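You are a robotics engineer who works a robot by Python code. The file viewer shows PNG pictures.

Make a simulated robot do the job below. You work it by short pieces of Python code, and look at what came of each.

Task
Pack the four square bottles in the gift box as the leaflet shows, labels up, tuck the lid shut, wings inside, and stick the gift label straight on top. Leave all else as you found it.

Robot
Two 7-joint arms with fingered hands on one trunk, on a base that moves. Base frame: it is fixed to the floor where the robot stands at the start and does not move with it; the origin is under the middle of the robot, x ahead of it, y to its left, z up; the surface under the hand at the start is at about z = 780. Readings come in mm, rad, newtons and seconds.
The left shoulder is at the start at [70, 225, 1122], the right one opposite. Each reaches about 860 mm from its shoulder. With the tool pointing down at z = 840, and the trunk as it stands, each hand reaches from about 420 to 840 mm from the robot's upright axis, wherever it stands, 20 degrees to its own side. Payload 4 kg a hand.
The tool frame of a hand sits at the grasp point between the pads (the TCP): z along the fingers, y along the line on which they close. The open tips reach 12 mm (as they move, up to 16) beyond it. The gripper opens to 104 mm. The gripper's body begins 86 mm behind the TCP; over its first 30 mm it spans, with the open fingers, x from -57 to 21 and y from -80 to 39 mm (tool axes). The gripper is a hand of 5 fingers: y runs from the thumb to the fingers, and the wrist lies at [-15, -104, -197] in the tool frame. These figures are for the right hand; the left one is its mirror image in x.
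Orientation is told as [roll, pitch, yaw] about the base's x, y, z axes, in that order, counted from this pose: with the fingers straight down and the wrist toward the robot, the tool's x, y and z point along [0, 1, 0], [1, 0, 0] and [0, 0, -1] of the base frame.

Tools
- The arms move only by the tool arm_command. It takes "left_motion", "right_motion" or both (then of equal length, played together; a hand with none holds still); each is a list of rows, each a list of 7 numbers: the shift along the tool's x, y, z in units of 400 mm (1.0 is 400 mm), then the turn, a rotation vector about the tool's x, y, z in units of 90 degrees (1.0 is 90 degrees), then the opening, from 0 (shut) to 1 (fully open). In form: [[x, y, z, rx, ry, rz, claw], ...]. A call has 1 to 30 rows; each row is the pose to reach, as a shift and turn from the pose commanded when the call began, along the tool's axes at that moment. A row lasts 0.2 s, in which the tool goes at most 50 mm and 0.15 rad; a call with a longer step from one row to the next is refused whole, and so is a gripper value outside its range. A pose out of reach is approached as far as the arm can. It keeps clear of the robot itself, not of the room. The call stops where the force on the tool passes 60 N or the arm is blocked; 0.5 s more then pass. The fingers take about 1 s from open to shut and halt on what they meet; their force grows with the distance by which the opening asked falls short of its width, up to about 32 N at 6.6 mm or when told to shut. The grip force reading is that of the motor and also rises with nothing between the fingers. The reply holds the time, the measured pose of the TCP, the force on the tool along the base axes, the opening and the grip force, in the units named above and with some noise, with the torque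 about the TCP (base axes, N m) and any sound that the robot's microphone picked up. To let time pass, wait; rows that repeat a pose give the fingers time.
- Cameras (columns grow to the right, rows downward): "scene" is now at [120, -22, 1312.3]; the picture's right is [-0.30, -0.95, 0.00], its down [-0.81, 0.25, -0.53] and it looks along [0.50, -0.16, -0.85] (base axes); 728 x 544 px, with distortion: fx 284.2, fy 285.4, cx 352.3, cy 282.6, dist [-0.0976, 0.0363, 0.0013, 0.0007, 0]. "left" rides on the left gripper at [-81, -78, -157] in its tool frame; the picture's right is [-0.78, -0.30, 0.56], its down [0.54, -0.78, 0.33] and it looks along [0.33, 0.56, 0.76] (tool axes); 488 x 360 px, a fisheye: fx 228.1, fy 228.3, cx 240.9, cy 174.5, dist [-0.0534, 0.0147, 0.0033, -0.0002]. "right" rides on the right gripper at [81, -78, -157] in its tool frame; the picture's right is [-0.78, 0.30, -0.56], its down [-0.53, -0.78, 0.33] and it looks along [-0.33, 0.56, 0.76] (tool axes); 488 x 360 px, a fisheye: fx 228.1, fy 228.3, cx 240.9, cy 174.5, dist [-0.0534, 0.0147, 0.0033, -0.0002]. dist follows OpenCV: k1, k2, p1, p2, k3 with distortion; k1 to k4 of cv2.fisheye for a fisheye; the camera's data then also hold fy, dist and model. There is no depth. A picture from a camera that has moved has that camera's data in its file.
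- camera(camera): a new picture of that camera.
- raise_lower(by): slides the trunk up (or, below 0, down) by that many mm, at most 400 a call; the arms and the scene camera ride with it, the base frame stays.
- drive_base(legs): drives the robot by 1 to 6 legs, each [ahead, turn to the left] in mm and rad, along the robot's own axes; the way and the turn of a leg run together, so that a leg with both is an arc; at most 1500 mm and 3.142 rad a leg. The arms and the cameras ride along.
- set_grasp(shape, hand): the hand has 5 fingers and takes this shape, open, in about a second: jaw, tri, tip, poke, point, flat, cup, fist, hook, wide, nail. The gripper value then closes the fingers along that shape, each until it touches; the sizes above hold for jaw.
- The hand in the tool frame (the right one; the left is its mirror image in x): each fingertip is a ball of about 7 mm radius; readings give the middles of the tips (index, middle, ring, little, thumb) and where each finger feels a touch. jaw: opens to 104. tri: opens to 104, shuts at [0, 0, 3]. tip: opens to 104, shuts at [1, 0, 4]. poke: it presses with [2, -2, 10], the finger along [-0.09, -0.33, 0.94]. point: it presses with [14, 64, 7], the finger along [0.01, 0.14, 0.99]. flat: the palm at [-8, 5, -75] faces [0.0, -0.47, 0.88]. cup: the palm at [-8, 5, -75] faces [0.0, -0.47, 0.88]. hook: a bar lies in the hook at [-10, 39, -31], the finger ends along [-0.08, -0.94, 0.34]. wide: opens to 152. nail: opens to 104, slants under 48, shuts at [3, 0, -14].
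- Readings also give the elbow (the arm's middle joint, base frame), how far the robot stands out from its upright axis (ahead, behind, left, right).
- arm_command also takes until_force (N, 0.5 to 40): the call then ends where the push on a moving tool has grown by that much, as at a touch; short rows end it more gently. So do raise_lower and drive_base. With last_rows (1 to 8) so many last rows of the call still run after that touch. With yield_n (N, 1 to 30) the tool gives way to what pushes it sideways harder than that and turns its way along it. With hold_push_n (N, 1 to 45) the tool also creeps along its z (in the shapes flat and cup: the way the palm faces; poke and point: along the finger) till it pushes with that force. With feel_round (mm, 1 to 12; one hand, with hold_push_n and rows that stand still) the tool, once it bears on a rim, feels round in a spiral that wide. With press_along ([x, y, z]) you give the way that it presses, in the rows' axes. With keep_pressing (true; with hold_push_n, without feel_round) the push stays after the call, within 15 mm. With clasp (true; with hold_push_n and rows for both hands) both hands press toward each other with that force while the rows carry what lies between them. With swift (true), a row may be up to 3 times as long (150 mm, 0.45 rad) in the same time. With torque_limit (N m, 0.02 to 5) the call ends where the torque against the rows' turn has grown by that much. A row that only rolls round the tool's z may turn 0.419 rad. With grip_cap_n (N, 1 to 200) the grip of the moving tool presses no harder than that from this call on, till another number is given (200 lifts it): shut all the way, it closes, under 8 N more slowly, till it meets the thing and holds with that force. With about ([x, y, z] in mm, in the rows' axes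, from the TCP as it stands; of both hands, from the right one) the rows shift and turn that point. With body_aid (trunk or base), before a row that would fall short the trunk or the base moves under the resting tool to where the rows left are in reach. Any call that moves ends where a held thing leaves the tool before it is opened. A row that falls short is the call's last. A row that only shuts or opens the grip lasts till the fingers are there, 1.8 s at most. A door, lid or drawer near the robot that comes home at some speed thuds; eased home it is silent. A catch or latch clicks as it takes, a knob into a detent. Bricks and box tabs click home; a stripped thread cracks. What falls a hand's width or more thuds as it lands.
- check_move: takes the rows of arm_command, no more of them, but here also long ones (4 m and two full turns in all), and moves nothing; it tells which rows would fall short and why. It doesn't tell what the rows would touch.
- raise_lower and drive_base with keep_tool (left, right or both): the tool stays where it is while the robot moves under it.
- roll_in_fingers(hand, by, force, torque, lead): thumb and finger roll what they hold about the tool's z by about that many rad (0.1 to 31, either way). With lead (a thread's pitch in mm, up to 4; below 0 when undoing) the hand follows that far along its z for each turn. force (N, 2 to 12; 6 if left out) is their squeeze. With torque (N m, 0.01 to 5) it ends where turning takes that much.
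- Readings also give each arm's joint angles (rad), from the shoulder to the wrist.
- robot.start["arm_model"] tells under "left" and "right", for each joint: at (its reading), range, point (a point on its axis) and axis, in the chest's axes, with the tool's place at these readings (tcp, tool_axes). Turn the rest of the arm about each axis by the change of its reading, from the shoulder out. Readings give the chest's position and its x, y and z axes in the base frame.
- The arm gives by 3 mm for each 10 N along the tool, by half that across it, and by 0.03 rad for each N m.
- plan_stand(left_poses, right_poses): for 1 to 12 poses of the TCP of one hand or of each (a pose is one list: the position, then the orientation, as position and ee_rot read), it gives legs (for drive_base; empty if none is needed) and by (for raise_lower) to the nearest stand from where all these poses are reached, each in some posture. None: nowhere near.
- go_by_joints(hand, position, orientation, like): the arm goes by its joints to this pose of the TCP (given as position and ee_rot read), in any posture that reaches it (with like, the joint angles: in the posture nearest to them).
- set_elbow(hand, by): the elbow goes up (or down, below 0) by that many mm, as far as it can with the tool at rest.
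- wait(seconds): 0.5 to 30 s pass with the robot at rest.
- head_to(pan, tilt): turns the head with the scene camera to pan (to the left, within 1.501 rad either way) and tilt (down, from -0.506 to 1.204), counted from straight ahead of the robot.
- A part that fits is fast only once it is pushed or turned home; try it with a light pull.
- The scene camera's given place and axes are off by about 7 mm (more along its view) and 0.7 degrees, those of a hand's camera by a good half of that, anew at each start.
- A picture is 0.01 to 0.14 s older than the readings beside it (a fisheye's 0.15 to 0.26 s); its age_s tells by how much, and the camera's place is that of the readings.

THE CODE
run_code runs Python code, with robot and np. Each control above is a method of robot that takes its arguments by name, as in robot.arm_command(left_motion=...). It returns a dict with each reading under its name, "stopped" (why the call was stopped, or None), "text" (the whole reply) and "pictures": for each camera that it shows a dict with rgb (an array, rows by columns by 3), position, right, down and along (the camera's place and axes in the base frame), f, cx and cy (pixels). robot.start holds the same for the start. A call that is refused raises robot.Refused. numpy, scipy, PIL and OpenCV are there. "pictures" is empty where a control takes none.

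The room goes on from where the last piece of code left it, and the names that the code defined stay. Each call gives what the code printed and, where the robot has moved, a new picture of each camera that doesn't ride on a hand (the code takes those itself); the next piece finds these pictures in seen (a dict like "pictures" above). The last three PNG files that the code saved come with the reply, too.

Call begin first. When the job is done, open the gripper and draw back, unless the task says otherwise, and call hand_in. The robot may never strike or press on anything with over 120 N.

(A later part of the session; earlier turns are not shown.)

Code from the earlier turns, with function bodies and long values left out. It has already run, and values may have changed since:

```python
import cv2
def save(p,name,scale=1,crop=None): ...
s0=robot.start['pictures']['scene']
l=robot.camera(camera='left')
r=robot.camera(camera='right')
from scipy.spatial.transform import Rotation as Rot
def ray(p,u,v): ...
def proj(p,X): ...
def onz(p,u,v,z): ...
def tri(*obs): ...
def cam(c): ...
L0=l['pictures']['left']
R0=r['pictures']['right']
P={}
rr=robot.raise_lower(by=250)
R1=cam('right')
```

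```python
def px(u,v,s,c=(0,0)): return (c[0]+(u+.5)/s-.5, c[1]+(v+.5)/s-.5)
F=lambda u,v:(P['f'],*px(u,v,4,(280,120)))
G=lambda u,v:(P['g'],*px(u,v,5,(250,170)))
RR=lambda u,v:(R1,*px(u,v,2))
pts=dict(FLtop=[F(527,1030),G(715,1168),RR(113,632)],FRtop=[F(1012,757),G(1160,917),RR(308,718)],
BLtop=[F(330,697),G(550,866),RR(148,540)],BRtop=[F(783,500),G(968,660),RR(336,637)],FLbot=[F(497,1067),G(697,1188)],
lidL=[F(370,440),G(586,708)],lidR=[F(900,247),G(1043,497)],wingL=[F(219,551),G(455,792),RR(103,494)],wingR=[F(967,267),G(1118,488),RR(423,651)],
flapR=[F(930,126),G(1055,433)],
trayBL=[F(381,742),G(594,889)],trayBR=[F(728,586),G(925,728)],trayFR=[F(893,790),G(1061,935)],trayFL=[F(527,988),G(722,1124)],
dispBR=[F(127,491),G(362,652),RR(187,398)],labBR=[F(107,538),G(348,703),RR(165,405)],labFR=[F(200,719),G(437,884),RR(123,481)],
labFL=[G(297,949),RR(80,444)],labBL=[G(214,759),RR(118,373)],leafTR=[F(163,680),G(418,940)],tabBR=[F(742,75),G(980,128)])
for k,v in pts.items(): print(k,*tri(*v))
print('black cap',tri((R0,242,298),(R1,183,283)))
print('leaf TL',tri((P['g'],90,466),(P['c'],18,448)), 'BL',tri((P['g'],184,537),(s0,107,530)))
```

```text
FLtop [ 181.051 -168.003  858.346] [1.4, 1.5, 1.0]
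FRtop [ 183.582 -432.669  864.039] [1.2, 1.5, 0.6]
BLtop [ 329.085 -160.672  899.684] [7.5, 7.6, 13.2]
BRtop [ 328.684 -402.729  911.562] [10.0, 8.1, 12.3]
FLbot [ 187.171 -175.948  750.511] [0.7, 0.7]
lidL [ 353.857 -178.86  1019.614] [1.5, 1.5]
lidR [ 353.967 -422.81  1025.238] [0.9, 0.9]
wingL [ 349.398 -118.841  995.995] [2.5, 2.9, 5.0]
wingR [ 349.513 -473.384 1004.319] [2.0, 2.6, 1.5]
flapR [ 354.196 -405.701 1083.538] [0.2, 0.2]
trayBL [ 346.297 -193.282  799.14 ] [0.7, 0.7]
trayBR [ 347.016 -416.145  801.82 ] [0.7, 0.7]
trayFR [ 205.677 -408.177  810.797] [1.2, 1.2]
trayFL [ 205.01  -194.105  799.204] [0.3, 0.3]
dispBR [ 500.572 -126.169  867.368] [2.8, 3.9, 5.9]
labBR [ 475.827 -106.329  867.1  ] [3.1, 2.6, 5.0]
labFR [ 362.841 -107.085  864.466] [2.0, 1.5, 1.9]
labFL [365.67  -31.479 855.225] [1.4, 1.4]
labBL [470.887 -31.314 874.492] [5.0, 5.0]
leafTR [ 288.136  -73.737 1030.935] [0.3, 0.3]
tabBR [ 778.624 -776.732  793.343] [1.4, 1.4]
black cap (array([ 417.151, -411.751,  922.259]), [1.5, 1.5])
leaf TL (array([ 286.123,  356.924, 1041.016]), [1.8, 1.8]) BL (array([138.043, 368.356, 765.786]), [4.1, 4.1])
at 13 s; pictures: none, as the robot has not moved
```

```python
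R00=np.array([[0,1,0],[1,0,0],[0,0,-1.]]).T
def rpy2R(r): return Rot.from_euler('xyz',r).as_matrix()@R00
def R2rpy(R): return Rot.from_matrix(R@R00.T).as_euler('xyz')
S={}
def upd(r):
    for k,v in r.items():
        if k not in('pictures',): S[k]=v
    return r
upd(rr)
OPEN={'left':1.0,'right':1.0}
def pose(h): return np.array(S[h+'_position'],float), rpy2R(S[h+'_ee_rot'])
def Rzx(z,x):
    z=np.array(z,float); z/=np.linalg.norm(z); x=np.array(x,float); x-=z*(x@z); x/=np.linalg.norm(x)
    return np.stack([x,np.cross(z,x),z],1)
def Rzy(z,y):
    z=np.array(z,float); z/=np.linalg.norm(z); y=np.array(y,float); y-=z*(y@z); y/=np.linalg.norm(y)
    return np.stack([np.cross(y,z),y,z],1)
def RX(a): return Rot.from_euler('x',a,degrees=True).as_matrix()
def RY(a): return Rot.from_euler('y',a,degrees=True).as_matrix()
def RZ(a): return Rot.from_euler('z',a,degrees=True).as_matrix()
def row(p0,R0,p,R,o):
    return [float(x) for x in list(R0.T@(np.array(p)-p0)/400)+list(Rot.from_matrix(R0.T@R).as_rotvec()/(np.pi/2))+[o]]
def interp(p0,R0,p,R,step=40,rstep=0.13,n=None):
    rv=Rot.from_matrix(R0.T@R).as_rotvec()
    if n is None: n=int(max(1,np.ceil(np.linalg.norm(p-p0)/step),np.ceil(np.linalg.norm(rv)/rstep)))
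    return [(p0+(p-p0)*t,R0@Rot.from_rotvec(rv*t).as_matrix()) for t in np.arange(1,n+1)/n]
def brief(h):
    print(h,'pos',S[h+'_position'],'rpy',S[h+'_ee_rot'],'F',S[h+'_wrist_force'],'gap',S[h+'_finger_gap'],'grip',S[h+'_gripper_force'],'stop',S['stopped'])
def extra(r):
    known=('time:','left_','right_','trunk travel','robot x','stands out','chest ','head pan')
    for ln in r['text'].split('\n'):
        if not ln.startswith(known) or 'touch' in ln or 'feel' in ln: print('  >>',ln)
def check(h,p,R,step=40,rstep=0.13):
    p0,R0=pose(h); p=np.array(p,float)
    w=interp(p0,R0,p,R,step,rstep)
    if len(w)>30: w=interp(p0,R0,p,R,n=30)
    return robot.check_move(**{h+'_motion':[row(p0,R0,a,b,OPEN[h]) for a,b in w]})['text']
r_=robot.check_move(right_motion=[[0,0,0.1,0,0,0,1]]); print(r_)
for nm,(pan,tilt) in dict(i=(1.5,0.8),j=(-1.5,0.8)).items():
    upd(robot.head_to(pan=pan,tilt=tilt)); P[nm]=cam('scene'); save(P[nm],f'h{nm}.png',1)
upd(robot.head_to(pan=-0.2,tilt=0.9));
```

```text
{'stopped': None, 'text': 'every row is in reach\nright fingertips at the last pose, as now bent (base frame): [[529.0, -300.0, 1239.0], [530.0, -317.0, 1238.0], [530.0, -334.0, 1242.0], [528.0, -349.0, 1261.0], [412.0, -306.0, 1240.0]]', 'every row is in reach': '', 'right fingertips at the last pose, as now bent (base frame)': [[529.0, -300.0, 1239.0], [530.0, -317.0, 1238.0], [530.0, -334.0, 1242.0], [528.0, -349.0, 1261.0], [412.0, -306.0, 1240.0]], 'pictures': {}}
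at 20 s; pictures: scene, hi.png, hj.png
```

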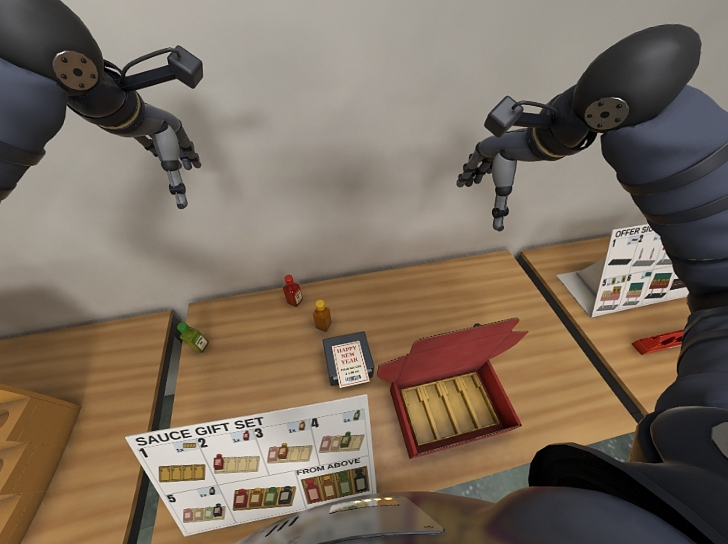

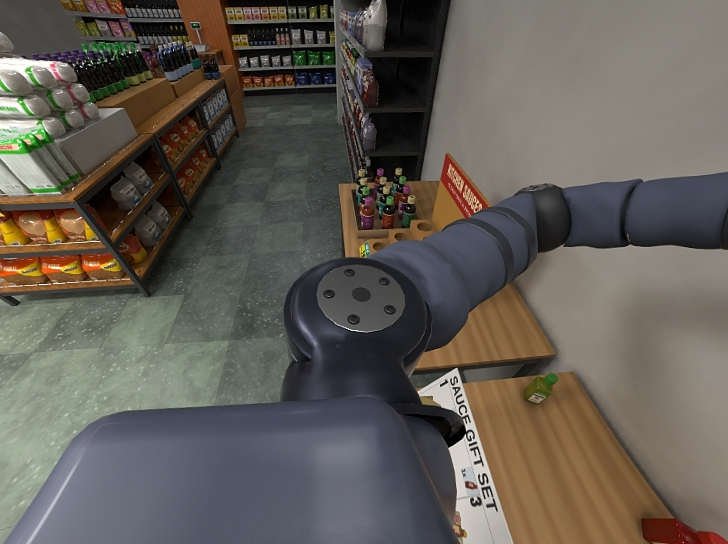

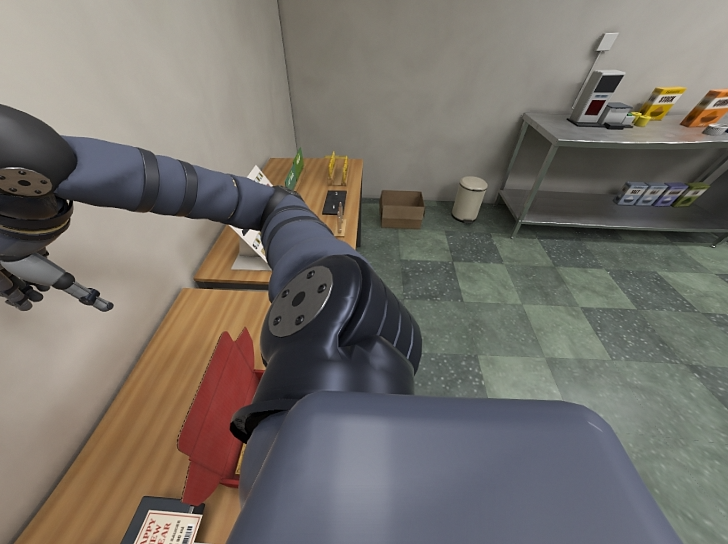

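```python
def mv(h,p=None,R=None,o=None,step=40,rstep=0.13,n=None,hold=0,quiet=False,**kw):
    """straight move of one hand to an absolute pose"""
    p0,R0=pose(h)
    if h in CMD and np.linalg.norm(CMD[h][0]-p0)<4 and np.linalg.norm(Rot.from_matrix(CMD[h][1].T@R0).as_rotvec())<0.03: p0,R0=CMD[h]
    p=p0.copy() if p is None else np.array(p,float); R=R0 if R is None else R
    if o is not None: OPEN[h]=o
    w=interp(p0,R0,p,R,step,rstep,n)+[(p,R)]*hold
    while w:
        c,w=w[:30],w[30:]
        r=upd(robot.arm_command(**{h+'_motion':[row(p0,R0,a,b,OPEN[h]) for a,b in c]},**kw))
        extra(r)
        p0,R0=c[-1]
        if r['stopped']: break
    CMD.pop(h,None)
    if not quiet: brief(h)
    return r
CMD={}
r=upd(robot.drive_base(legs=[[-280,0]])); print(r['text'])
upd(robot.head_to(pan=-0.2,tilt=0.85)); P['k']=cam('scene'); save(P['k'],'k.png',3,crop=(100,180,600,480))
R2=cam('right'); save(R2,'r.png',2); L2=cam('left'); save(L2,'l.png',2)
```

```text
time: 22.7
left_position: [313.5, 162.4, 1309.7]
left_ee_rot: [-0.001, -0.001, 0.004]
left_wrist_force: [-0.3, 0.5, 0.2]
left_wrist_torque: [0.02, -0.01, 0.01]
left_finger_gap: 103.5
left_gripper_force: 0.1
left_shape: jaw
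left_fingertips: [[-5.8, 57.1, 2.8], [10.1, 58.9, 4.0], [28.0, 59.8, -0.1], [43.6, 56.2, -19.3], [1.0, -58.8, 2.0]]
left_joint angles: [1.466, 0.628, -0.995, 1.742, 1.002, -1.728, 0.894]
left_elbow: [68.3, 402.6, 1353.8]
right_position: [192.1, -306.5, 1281.4]
right_ee_rot: [0.001, -0.001, 0.002]
right_wrist_force: [0.7, -0.8, 0.5]
right_wrist_torque: [0.02, -0.01, -0.02]
right_finger_gap: 103.7
right_gripper_force: 0.1
right_shape: jaw
right_fingertips: [[5.7, 58.2, 3.2], [-11.2, 58.6, 4.6], [-28.7, 58.9, 0.2], [-43.2, 57.2, -18.9], [-0.1, -59.3, 2.3]]
right_joint angles: [0.958, 1.105, -0.426, 2.187, -1.981, 1.761, -2.395]
right_elbow: [-68.9, -516.6, 1295.1]
trunk travel left (down, up): [-866.0, 74.0]
robot x, y, heading: [-278.7, -0.9, 0.003]
stands out: [669.0, 270.0, 484.0, 596.0]
chest position: [-278.3, -0.5, 1370.5]
chest axes: [[1.0, 0.0019, -0.0001], [-0.0019, 1.0, 0.0001], [0.0001, -0.0001, 1.0]]
head pan, tilt: [-0.201, 0.899]
at 24 s; pictures: scene, k.png, r.png, l.png
```

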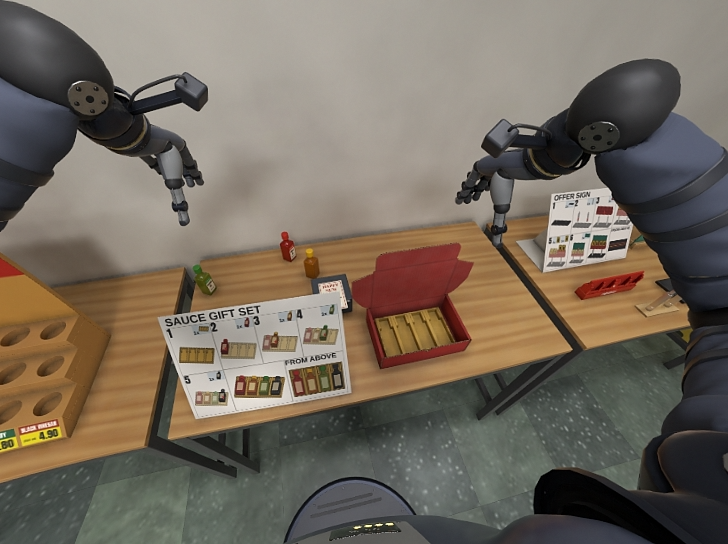

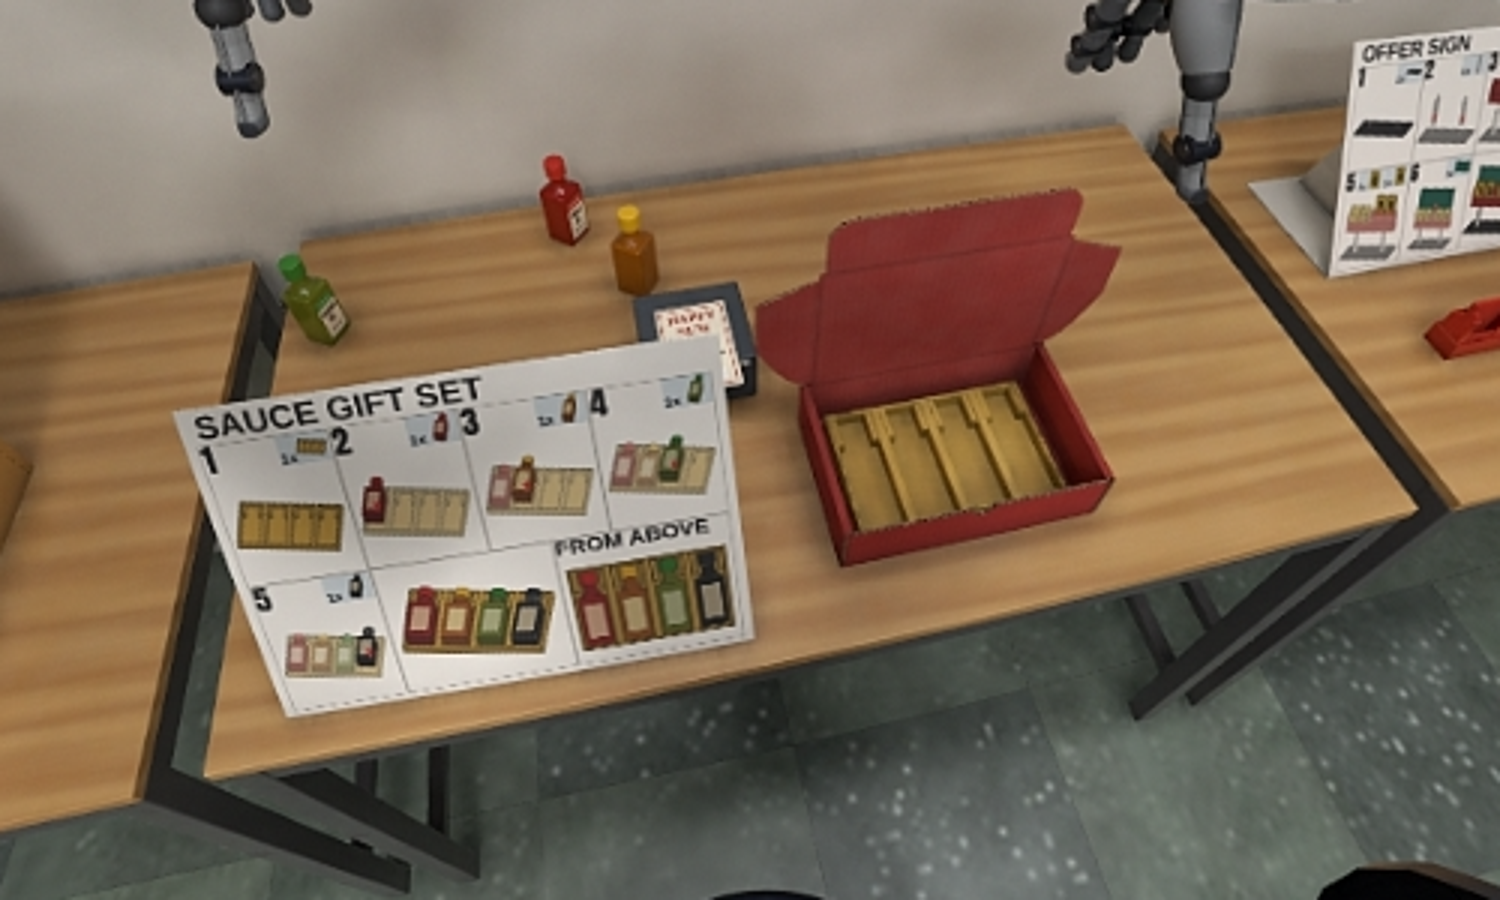

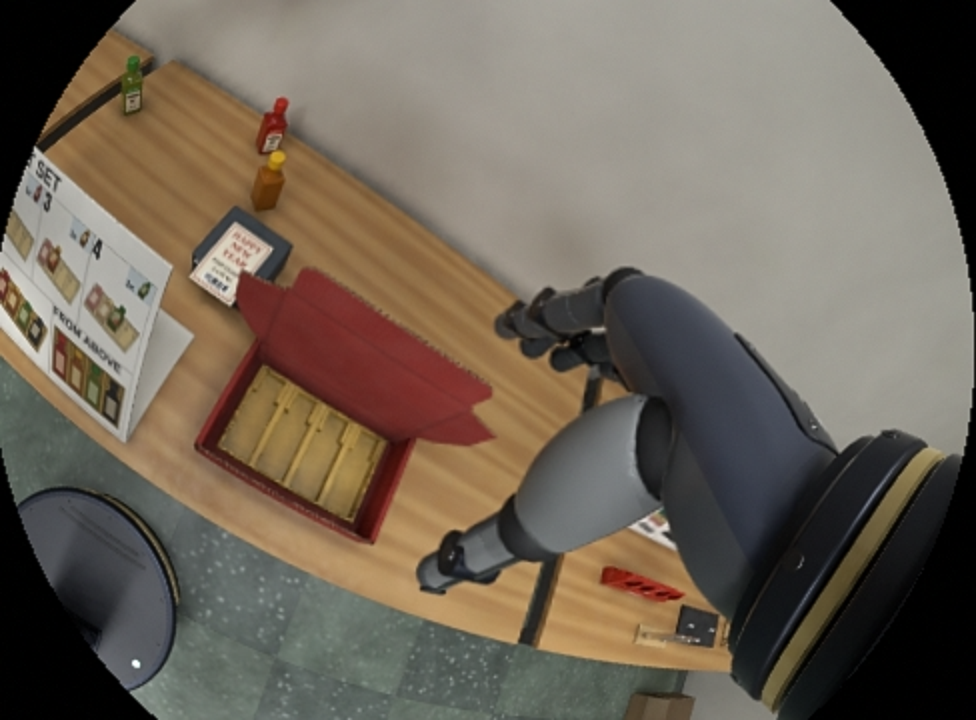

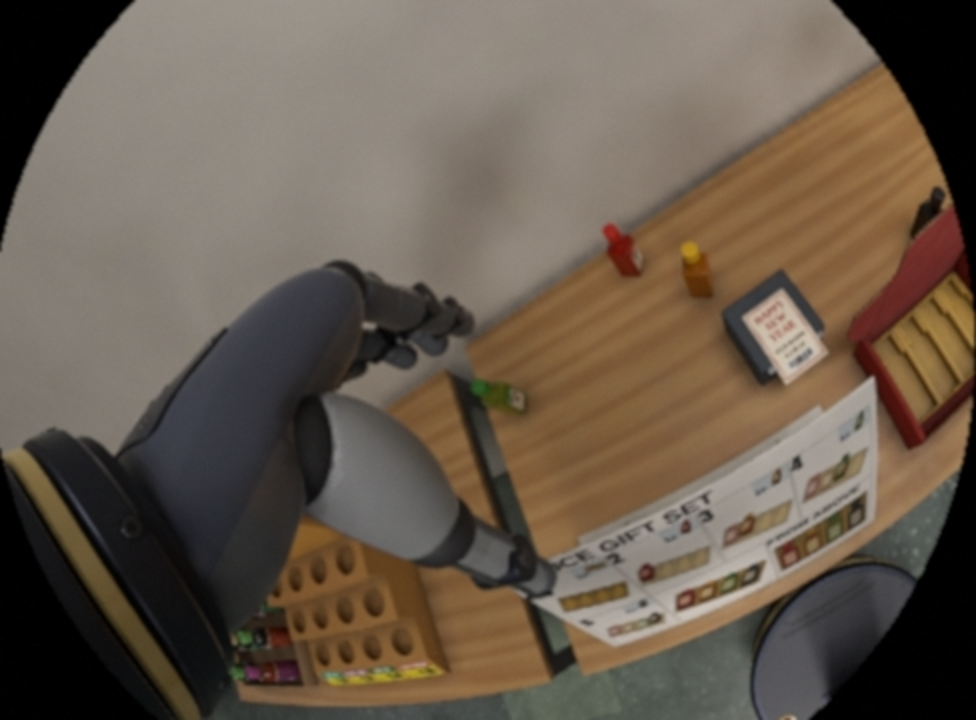

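```python
CAL=[]
def shot(c,name=None,scale=2,crop=None):
    p=cam(c); p['cam']=c
    if c!='scene': p['tool']=pose(c)
    if name: save(p,name,scale,crop)
    return p
for k,p in P.items(): p['cam']='scene'
s0['cam']='scene'
for p in (R0,R1,R2): p['cam']='right'
for p in (L0,L2): p['cam']='left'
cands=[([150,-230,1130],RZ(0)@R00),([120,-200,1120],RZ(35)@R00),([150,-150,1150],RZ(60)@R00),([180,-330,1130],RZ(-25)@R00),([130,-120,1150],RZ(45)@RY(-25)@R00)]
for p,R in cands: print(check('right',p,R).split('\n')[0])
```

```text
every row is in reach
every row is in reach
every row is in reach
every row is in reach
every row is in reach
at 24 s; pictures: scene
```

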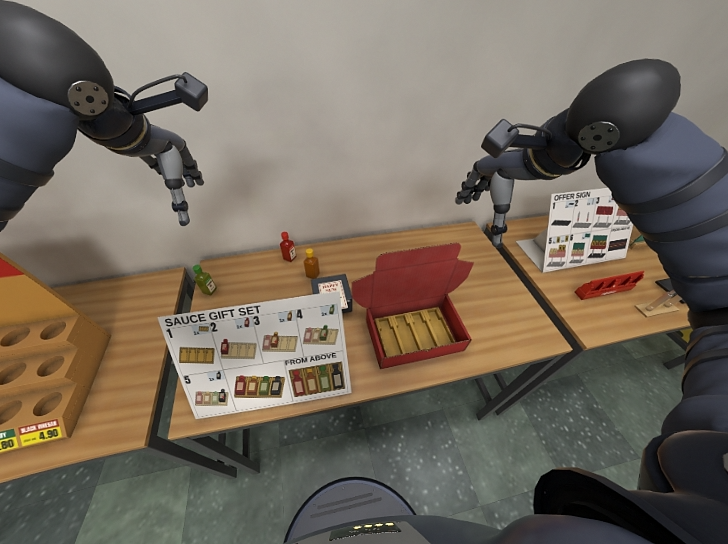

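```python
RV=[]
cands=[([170,-300,1100],RZ(0)@R00),([150,-250,1080],RZ(35)@R00),([130,-120,1100],RZ(60)@R00),([110,-60,1100],RZ(50)@RY(-25)@R00),([130,-100,1100],RZ(15)@R00)]
for p,R in cands:
    mv('right',p,R); robot.wait(seconds=0.5); upd(robot.wait(seconds=0.5)); RV.append(shot('right')); print(S['right_elbow'],S['right_joint angles'])
def sheet(ps,name,cols=3,scale=1):
    ims=[p['rgb'] if isinstance(p,dict) else p for p in ps]
    while len(ims)%cols: ims.append(np.zeros_like(ims[0]))
    save(np.vstack([np.hstack(ims[i:i+cols]) for i in range(0,len(ims),cols)]),name,scale)
sheet(RV,'rv.png',3,1.2)
```

```text
>> right joints allow a turn about the tool's z of: [0.873, -0.524]
right pos [170.3, -300.3, 1098.4] rpy [0.001, -0.001, 0.002] F [-0.1, -0.5, 0.3] gap 103.7 grip 0.1 stop None
[-149.6, -538.4, 1276.5] [0.38, 1.265, -0.536, 2.306, -2.374, 1.244, -2.222]
  >> right joints allow a turn about the tool's z of: [1.222, 0.0]
right pos [150.6, -249.7, 1081.8] rpy [-0.004, -0.001, 0.611] F [0.6, -0.2, -1.0] gap 103.7 grip 0.0 stop None
[-150.6, -536.1, 1278.4] [0.408, 1.272, -0.621, 2.255, -2.068, 0.969, -2.873]
  >> right joints allow a turn about the tool's z of: [5.934, 0.0]
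right pos [128.1, -118.8, 1100.1] rpy [0.002, 0.005, 1.048] F [-0.3, -1.3, -0.2] gap 103.7 grip 0.1 stop None
[-49.8, -492.0, 1257.6] [0.899, 0.993, -1.075, 2.267, -1.97, 1.086, -3.014]
  >> right joints allow a turn about the tool's z of: [0.175, -0.349]
right pos [109.4, -60.4, 1100.0] rpy [-0.002, -0.443, 0.877] F [0.2, 0.5, 0.1] gap 103.7 grip 0.0 stop None
[-114.1, -493.9, 1205.6] [0.469, 0.997, -0.979, 2.447, -2.707, 0.71, -2.583]
  >> right joints allow a turn about the tool's z of: [0.349, -0.698]
right pos [129.7, -99.2, 1099.3] rpy [0.0, 0.001, 0.259] F [-0.8, 0.1, -0.3] gap 103.7 grip 0.0 stop None
[-28.3, -414.1, 1170.1] [0.688, 0.667, -0.953, 2.41, -2.648, 1.705, -2.164]
at 36 s; pictures: scene, rv.png
```

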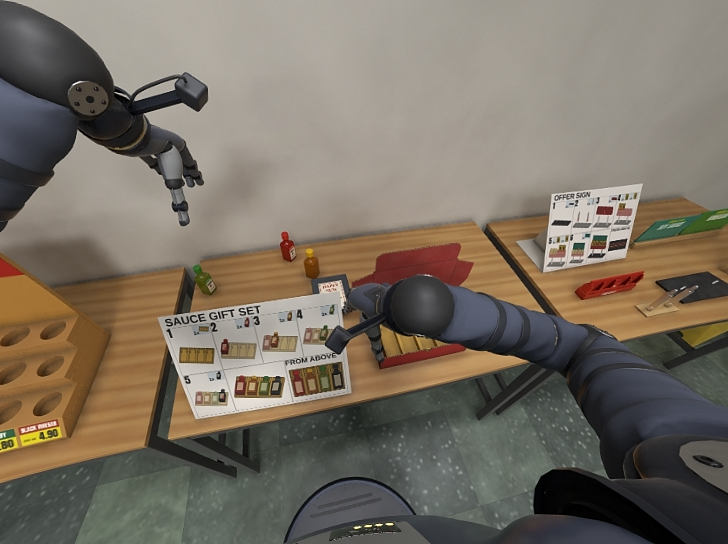

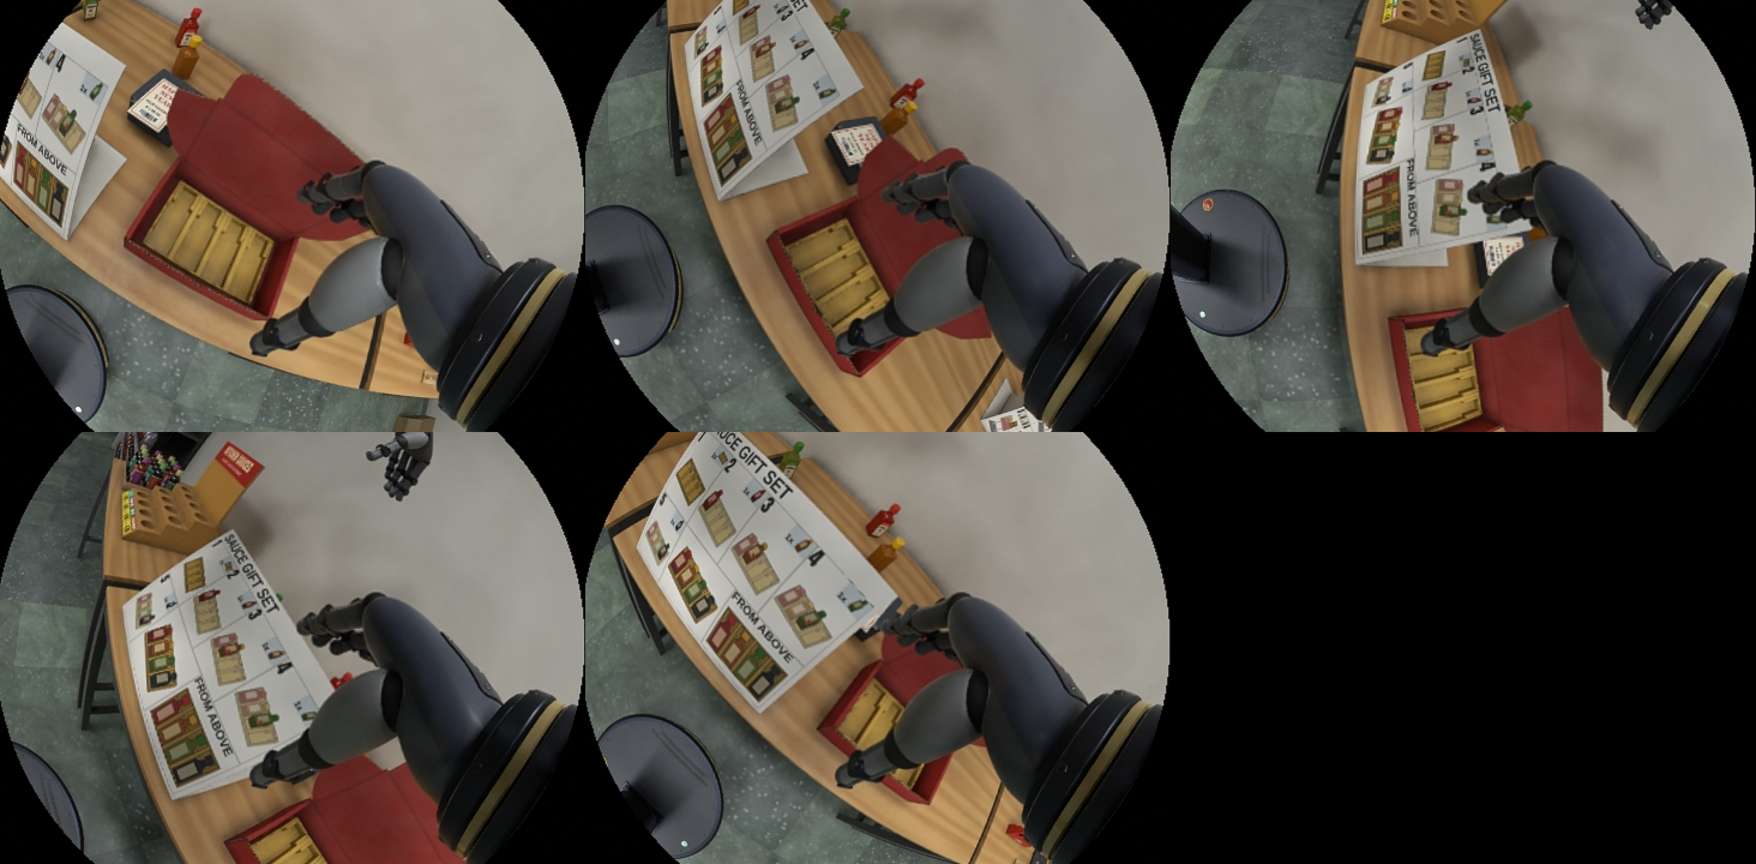

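```python
mv('right',[170,-330,1150],R00)
LV=[]
cands=[([150,330,1120],RZ(-10)@R00),([130,250,1110],RZ(-40)@R00),([120,120,1110],RZ(-55)@R00),([110,200,1100],RZ(-35)@RY(-25)@R00),([140,300,1150],RZ(-55)@RY(-20)@R00)]
for p,R in cands:
    t=check('left',p,R).split('\n')[0]; print(t)
    if t.startswith('every'):
        mv('left',p,R); upd(robot.wait(seconds=0.5)); LV.append(shot('left'))
sheet(LV,'lv.png',3,1.2)
```

```text
>> right joints allow a turn about the tool's z of: [5.585, -0.349]
right pos [168.7, -329.1, 1150.1] rpy [0.004, 0.002, 0.003] F [-0.2, 0.0, -0.5] gap 103.7 grip 0.1 stop None
every row is in reach
  >> left joints allow a turn about the tool's z of: [3.665, -2.094]
left pos [149.4, 330.0, 1120.6] rpy [0.0, -0.007, -0.178] F [0.2, 0.1, -0.1] gap 103.7 grip 0.1 stop None
every row is in reach
  >> left joints allow a turn about the tool's z of: [3.491, -2.269]
left pos [131.8, 250.3, 1108.7] rpy [-0.001, 0.007, -0.701] F [-0.3, 0.0, -0.3] gap 103.7 grip 0.1 stop None
every row is in reach
  >> left joints allow a turn about the tool's z of: [3.665, -2.094]
left pos [120.0, 119.4, 1109.4] rpy [0.006, 0.004, -0.954] F [-0.3, -0.5, 0.8] gap 103.7 grip 0.0 stop None
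every row is in reach
  >> left joints allow a turn about the tool's z of: [0.175, 0.0]
left pos [110.4, 197.7, 1100.9] rpy [-0.004, -0.434, -0.613] F [0.7, 0.4, -0.3] gap 103.7 grip 0.1 stop None
every row is in reach
  >> left joints allow a turn about the tool's z of: [6.283, -2.967]
left pos [138.9, 302.9, 1150.4] rpy [0.001, -0.352, -0.964] F [0.3, 0.3, 0.2] gap 103.7 grip 0.0 stop None
at 48 s; pictures: scene, lv.png
```

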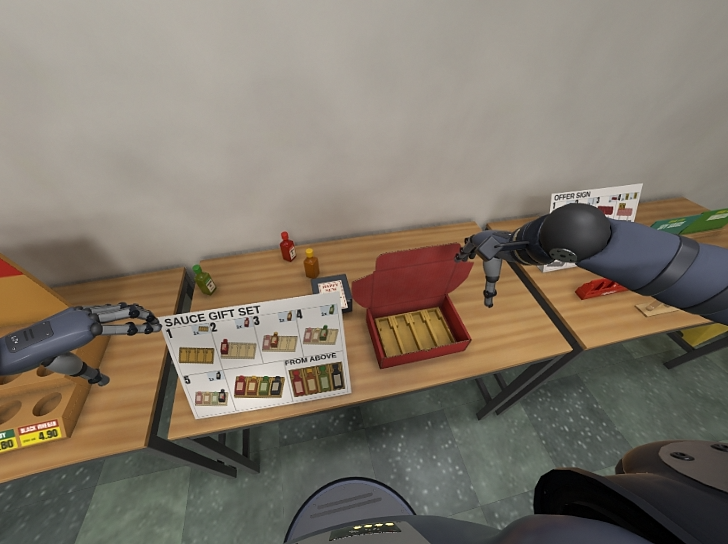

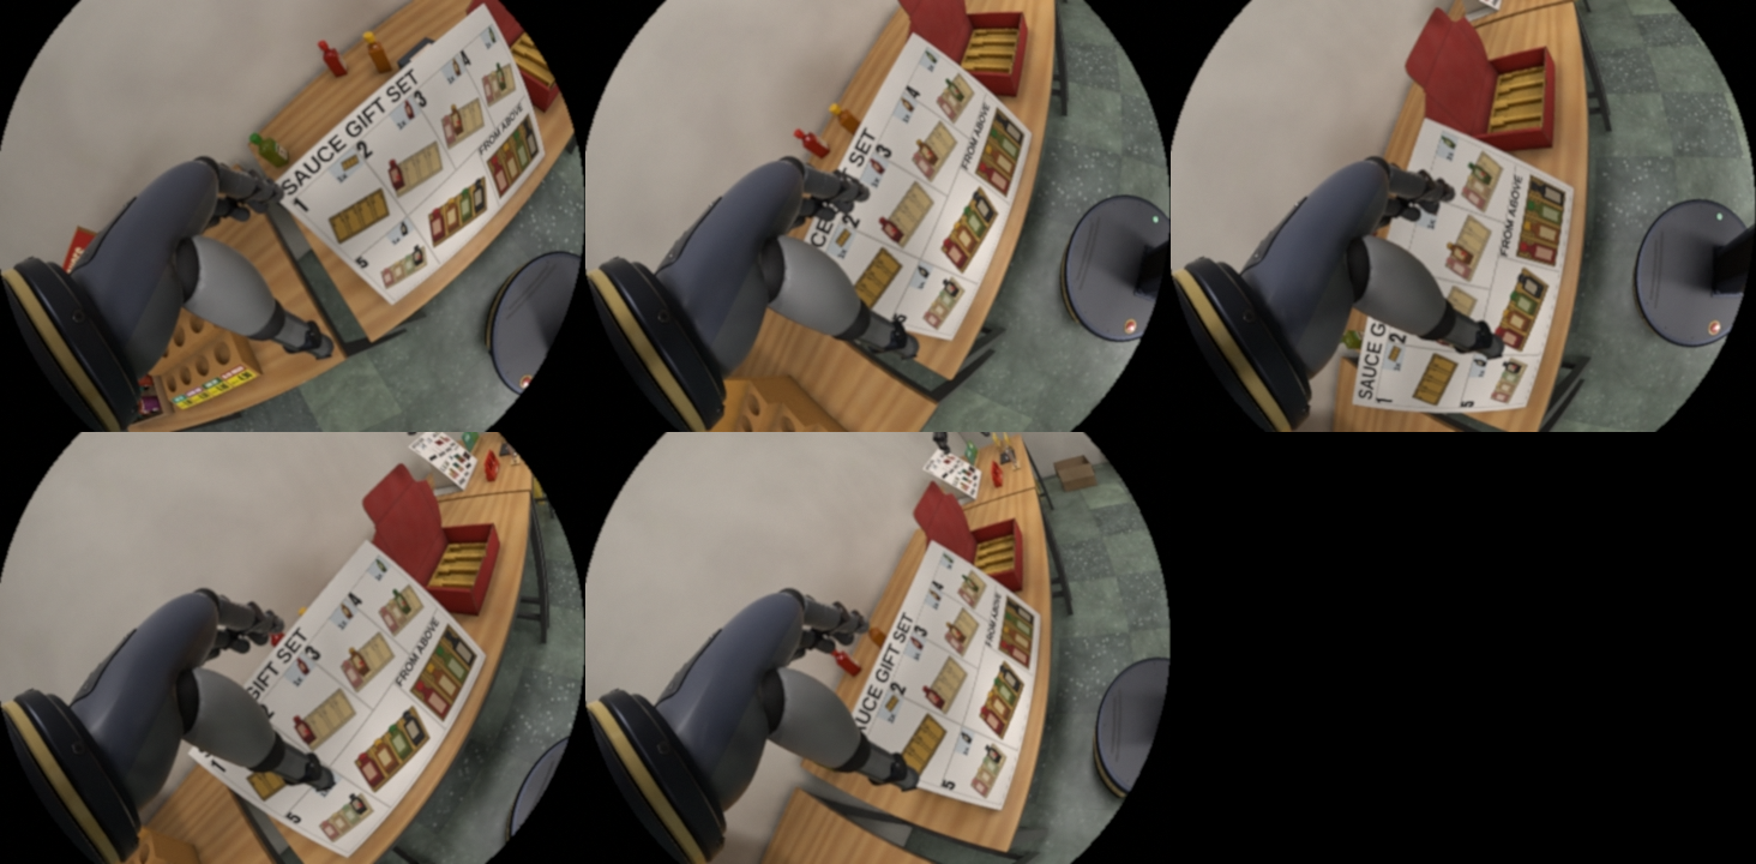

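```python
from scipy.optimize import least_squares
CORR={'scene':np.zeros(6),'left':np.zeros(6),'right':np.zeros(6)}
def cor(p,c=None):
    if p.get('corrected'): return p
    c=CORR[p['cam']] if c is None else c
    A=np.stack([p['right'],p['down'],p['along']],1)
    B=A@Rot.from_rotvec(c[3:]).as_matrix()
    q=dict(p); q['position']=np.array(p['position'])+A@c[:3]; q['right'],q['down'],q['along']=B.T; q['corrected']=True
    return q
def rect(p,O,U,V,w,h,res=1.0):
    uu,vv=np.meshgrid(np.arange(int(w/res))*res,np.arange(int(h/res))*res)
    X=np.array(O)+uu.reshape(-1,1)*np.array(U)+vv.reshape(-1,1)*np.array(V)
    q=proj(p,X); front=((X-p['position'])@p['along'])>(0 if p['model']=='fisheye' else 30)
    q[~front]=-100
    q=q.reshape(uu.shape+(2,)).astype(np.float32)
    return cv2.remap(np.ascontiguousarray(p['rgb']).astype(np.uint8),q[...,0],q[...,1],cv2.INTER_CUBIC)
O_=np.array([288,365,1040.]);U_=np.array([0,-1,0.]);V_=np.array([138-288,0,780-1040.]);V_/=np.linalg.norm(V_)
views=[s0,P['a'],P['d'],P['g'],P['k'],R2]+RV+[L2]+LV
rs=[rect(p,O_,U_,V_,450,310) for p in views]
sheet(rs,'rect.png',4,1)
```

```text
at 48 s; pictures: rect.png
```

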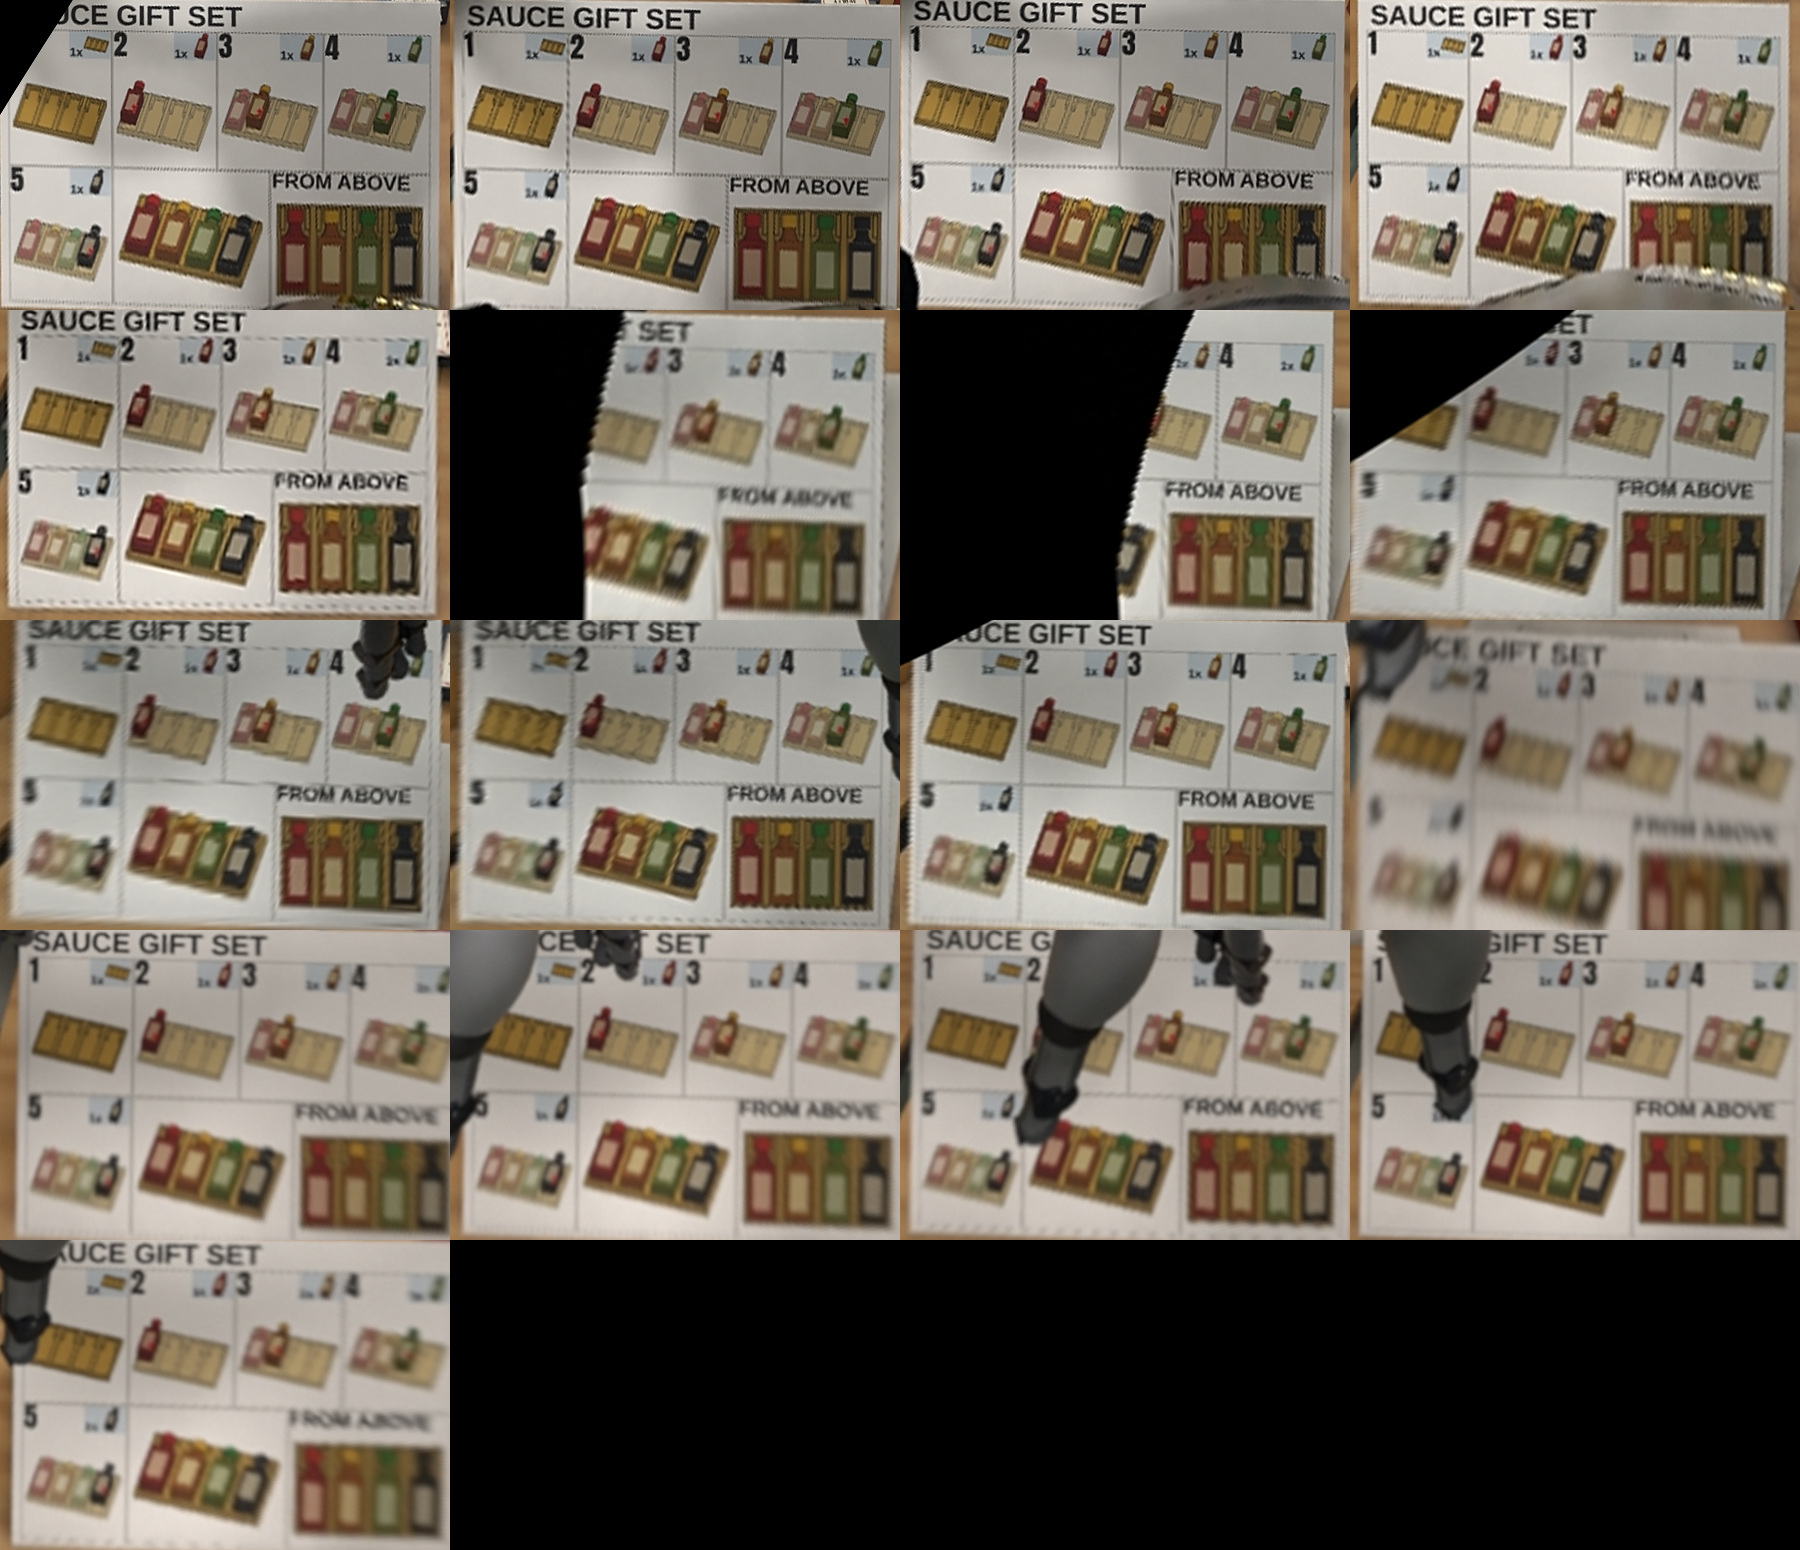

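```python
views=[s0,P['a'],P['c'],P['d'],P['e'],P['f'],P['g'],P['k'],R2]+RV+[L2]+LV
rs=[rect(p,O_,U_,V_,450,310) for p in views]
def gray(a): 
    g=cv2.GaussianBlur(a.astype(np.float32),(0,0),1.5); return g.mean(2)
ref=gray(rs[1])
keys=[(40,18),(100,18),(160,18),(215,18),(92,48),(122,50),(200,48),(228,50),(315,48),(342,50),(420,50),(30,100),(100,125),(135,105),(205,135),(250,108),(310,135),(350,105),(395,112),(22,185),(95,185),(35,245),(92,245),(145,215),(190,235),(245,245),(300,188),(350,188),(400,188),(300,225),(345,225),(410,228)]
OBS=[]
hw=17;sr=26
for vi,(p,r_) in enumerate(zip(views,rs)):
    g=cv2.copyMakeBorder(gray(r_),60,60,60,60,cv2.BORDER_CONSTANT,value=0)
    for ki,(u,v) in enumerate(keys):
        T=ref[v-hw:v+hw+1,u-hw:u+hw+1]
        W=g[v+60-hw-sr:v+60+hw+sr+1,u+60-hw-sr:u+60+hw+sr+1]
        m=cv2.matchTemplate(W,T,cv2.TM_CCOEFF_NORMED)
        j,i=np.unravel_index(m.argmax(),m.shape)
        if m[j,i]<0.9 or min(i,j)==0 or max(i,j)==2*sr: continue
        di=0.5*(m[j,i-1]-m[j,i+1])/(m[j,i-1]-2*m[j,i]+m[j,i+1]); dj=0.5*(m[j-1,i]-m[j+1,i])/(m[j-1,i]-2*m[j,i]+m[j+1,i])
        X=O_+(u+i+di-sr)*U_+(v+j+dj-sr)*V_
        OBS.append((vi,ki,proj(p,X)[0]))
print(len(OBS))
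# a few hand-picked far points
views2=views+[R0,R1,L0]; iR0,iR1,iL0=len(views),len(views)+1,len(views)+2
ex=[[(0,(238,177)),(iL0,(333,143)),(iR0,(92,25)),(iR1,px(170,196,2)),(8,px(281,103,2)),(14,px(610,231,2))],
    [(0,(281,201)),(iL0,(415,171)),(iR0,(76,71)),(iR1,px(158,284,2)),(8,px(278,157,2)),(14,px(689,249,2))],
    [(5,F(200,719)[1:]),(6,G(437,884)[1:]),(iR1,px(123,481,2)),(iR0,px(62,461,2)),(14,px(828,351,2))],
    [(5,F(107,538)[1:]),(6,G(348,703)[1:]),(iR1,px(165,405,2)),(iR0,px(139,330,2))],
    [(5,F(1012,757)[1:]),(6,G(1160,917)[1:]),(iR1,px(308,718,2)),(8,px(374,544,2)),(7,px(1114,479,3,(100,180)))],
    [(5,F(967,267)[1:]),(6,G(1118,488)[1:]),(iR1,px(423,651,2)),(8,px(496,436,2)),(7,px(1121,247,3,(100,180)))]]
X0=[O_+u*U_+v*V_ for u,v in keys]
for e in ex:
    X0.append(tri(*[(views2[vi],*uv) for vi,uv in e])[0])
    for vi,uv in e: OBS.append((vi,len(X0)-1,np.array(uv,float)))
X0=np.array(X0); names=['scene','left','right']; nv=len(views2)
byv=[(np.array([o[1] for o in OBS if o[0]==vi]),np.array([o[2] for o in OBS if o[0]==vi])) for vi in range(nv)]
def res(x,full=False):
    C=x[:18].reshape(3,6); E=x[18:18+6*nv].reshape(nv,6); X=x[18+6*nv:].reshape(-1,3); out=[]
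    for vi,p in enumerate(views2):
        if len(byv[vi][0])==0: continue
        q=cor(p,C[names.index(p['cam'])]+E[vi]); out.append(((proj(q,X[byv[vi][0]])-byv[vi][1])/0.4).ravel())
    if full: return out
    out.append((C/np.array([7,7,10,.012,.012,.012])).ravel()); out.append((E/np.array([.7,.7,.7,.002,.002,.002])).ravel())
    out.append(((X-X0)/100).ravel())
    return np.concatenate(out)
x0=np.concatenate([np.zeros(18+6*nv),X0.ravel()])
import time; t=time.time()
sol=least_squares(res,x0,loss='soft_l1',x_scale='jac',max_nfev=25)
print(time.time()-t); print(sol.x[:18].reshape(3,6)*[1,1,1,57.3,57.3,57.3])
print([round(float(np.median(np.abs(o))*.4),2) for o in res(sol.x,True)])
print(sol.x[18:18+6*nv].reshape(nv,6)*[1,1,1,57.3,57.3,57.3])
print(sol.x[18+6*nv:].reshape(-1,3)[-6:])
cov=np.linalg.inv(sol.jac.T@sol.jac); print(np.sqrt(np.diag(cov))[:18].reshape(3,6)*[1,1,1,57.3,57.3,57.3])
```

```text
491
10.683259725570679
[[ 0.705  0.146  4.988 -0.206  0.065  0.161]
 [ 0.142  2.773  5.879 -0.361 -0.112 -0.297]
 [-1.439  0.404  1.942  0.07   0.12  -0.251]]
[0.06, 0.12, 0.12, 0.08, 0.34, 0.15, 0.11, 0.11, 0.13, 0.11, 0.06, 0.08, 0.08, 0.06, 0.2, 0.07, 0.09, 0.07, 0.07, 0.11, 0.08, 0.13, 0.14]
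[[ 0.957  0.168  2.721 -0.207  0.237  0.063]
 [-1.054 -0.62   4.933 -0.124  0.005  0.005]
 [-0.571 -0.053  2.214  0.275  0.051  0.038]
 [-0.471  0.515  4.413 -0.239  0.169 -0.002]
 [ 6.377  1.035  0.719  0.099 -0.161 -0.004]
 [ 2.483  0.627  1.891 -0.043  0.124  0.039]
 [ 2.206 -1.332 -0.491 -0.223  0.079  0.126]
 [ 3.031 -0.173 -2.345 -0.314  0.04  -0.033]
 [ 0.625 -0.746  0.032  0.064  0.189  0.082]
 [-0.151  0.707  1.818 -0.097  0.244 -0.033]
 [ 0.062  2.143  0.251 -0.051  0.181 -0.071]
 [-2.049 -0.077 -0.061 -0.004 -0.247 -0.024]
 [-2.014  0.252 -0.279 -0.129 -0.268  0.035]
 [-1.612 -0.864  0.019  0.115 -0.002 -0.027]
 [-1.119 -3.836  3.309  0.175 -0.318  0.091]
 [-0.398  1.589  1.737 -0.11  -0.4   -0.032]
 [ 0.853  0.966 -0.116 -0.11   0.027  0.011]
 [ 1.839  0.143  0.118 -0.011  0.078 -0.06 ]
 [-0.183 -0.194 -0.355  0.02  -0.028  0.035]
 [ 0.362  0.415 -2.452 -0.038  0.064  0.036]
 [-0.288 -3.285  0.026  0.136 -0.027  0.062]
 [ 0.202 -0.296 -0.187  0.063  0.    -0.015]
 [-0.396 -2.563  0.184  0.103 -0.073 -0.072]]
[[ 693.177   57.659  905.784]
 [ 583.664  -21.815  907.334]
 [ 361.584 -110.072  858.099]
 [ 475.056 -109.389  859.937]
 [ 180.862 -439.594  851.666]
 [ 349.108 -482.216  991.735]]
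[[1.301 1.467 2.1   0.127 0.126 0.134]
 [1.776 1.693 1.769 0.156 0.167 0.142]
 [1.662 1.356 1.719 0.139 0.153 0.131]]
at 48 s; pictures: none, as the robot has not moved
```

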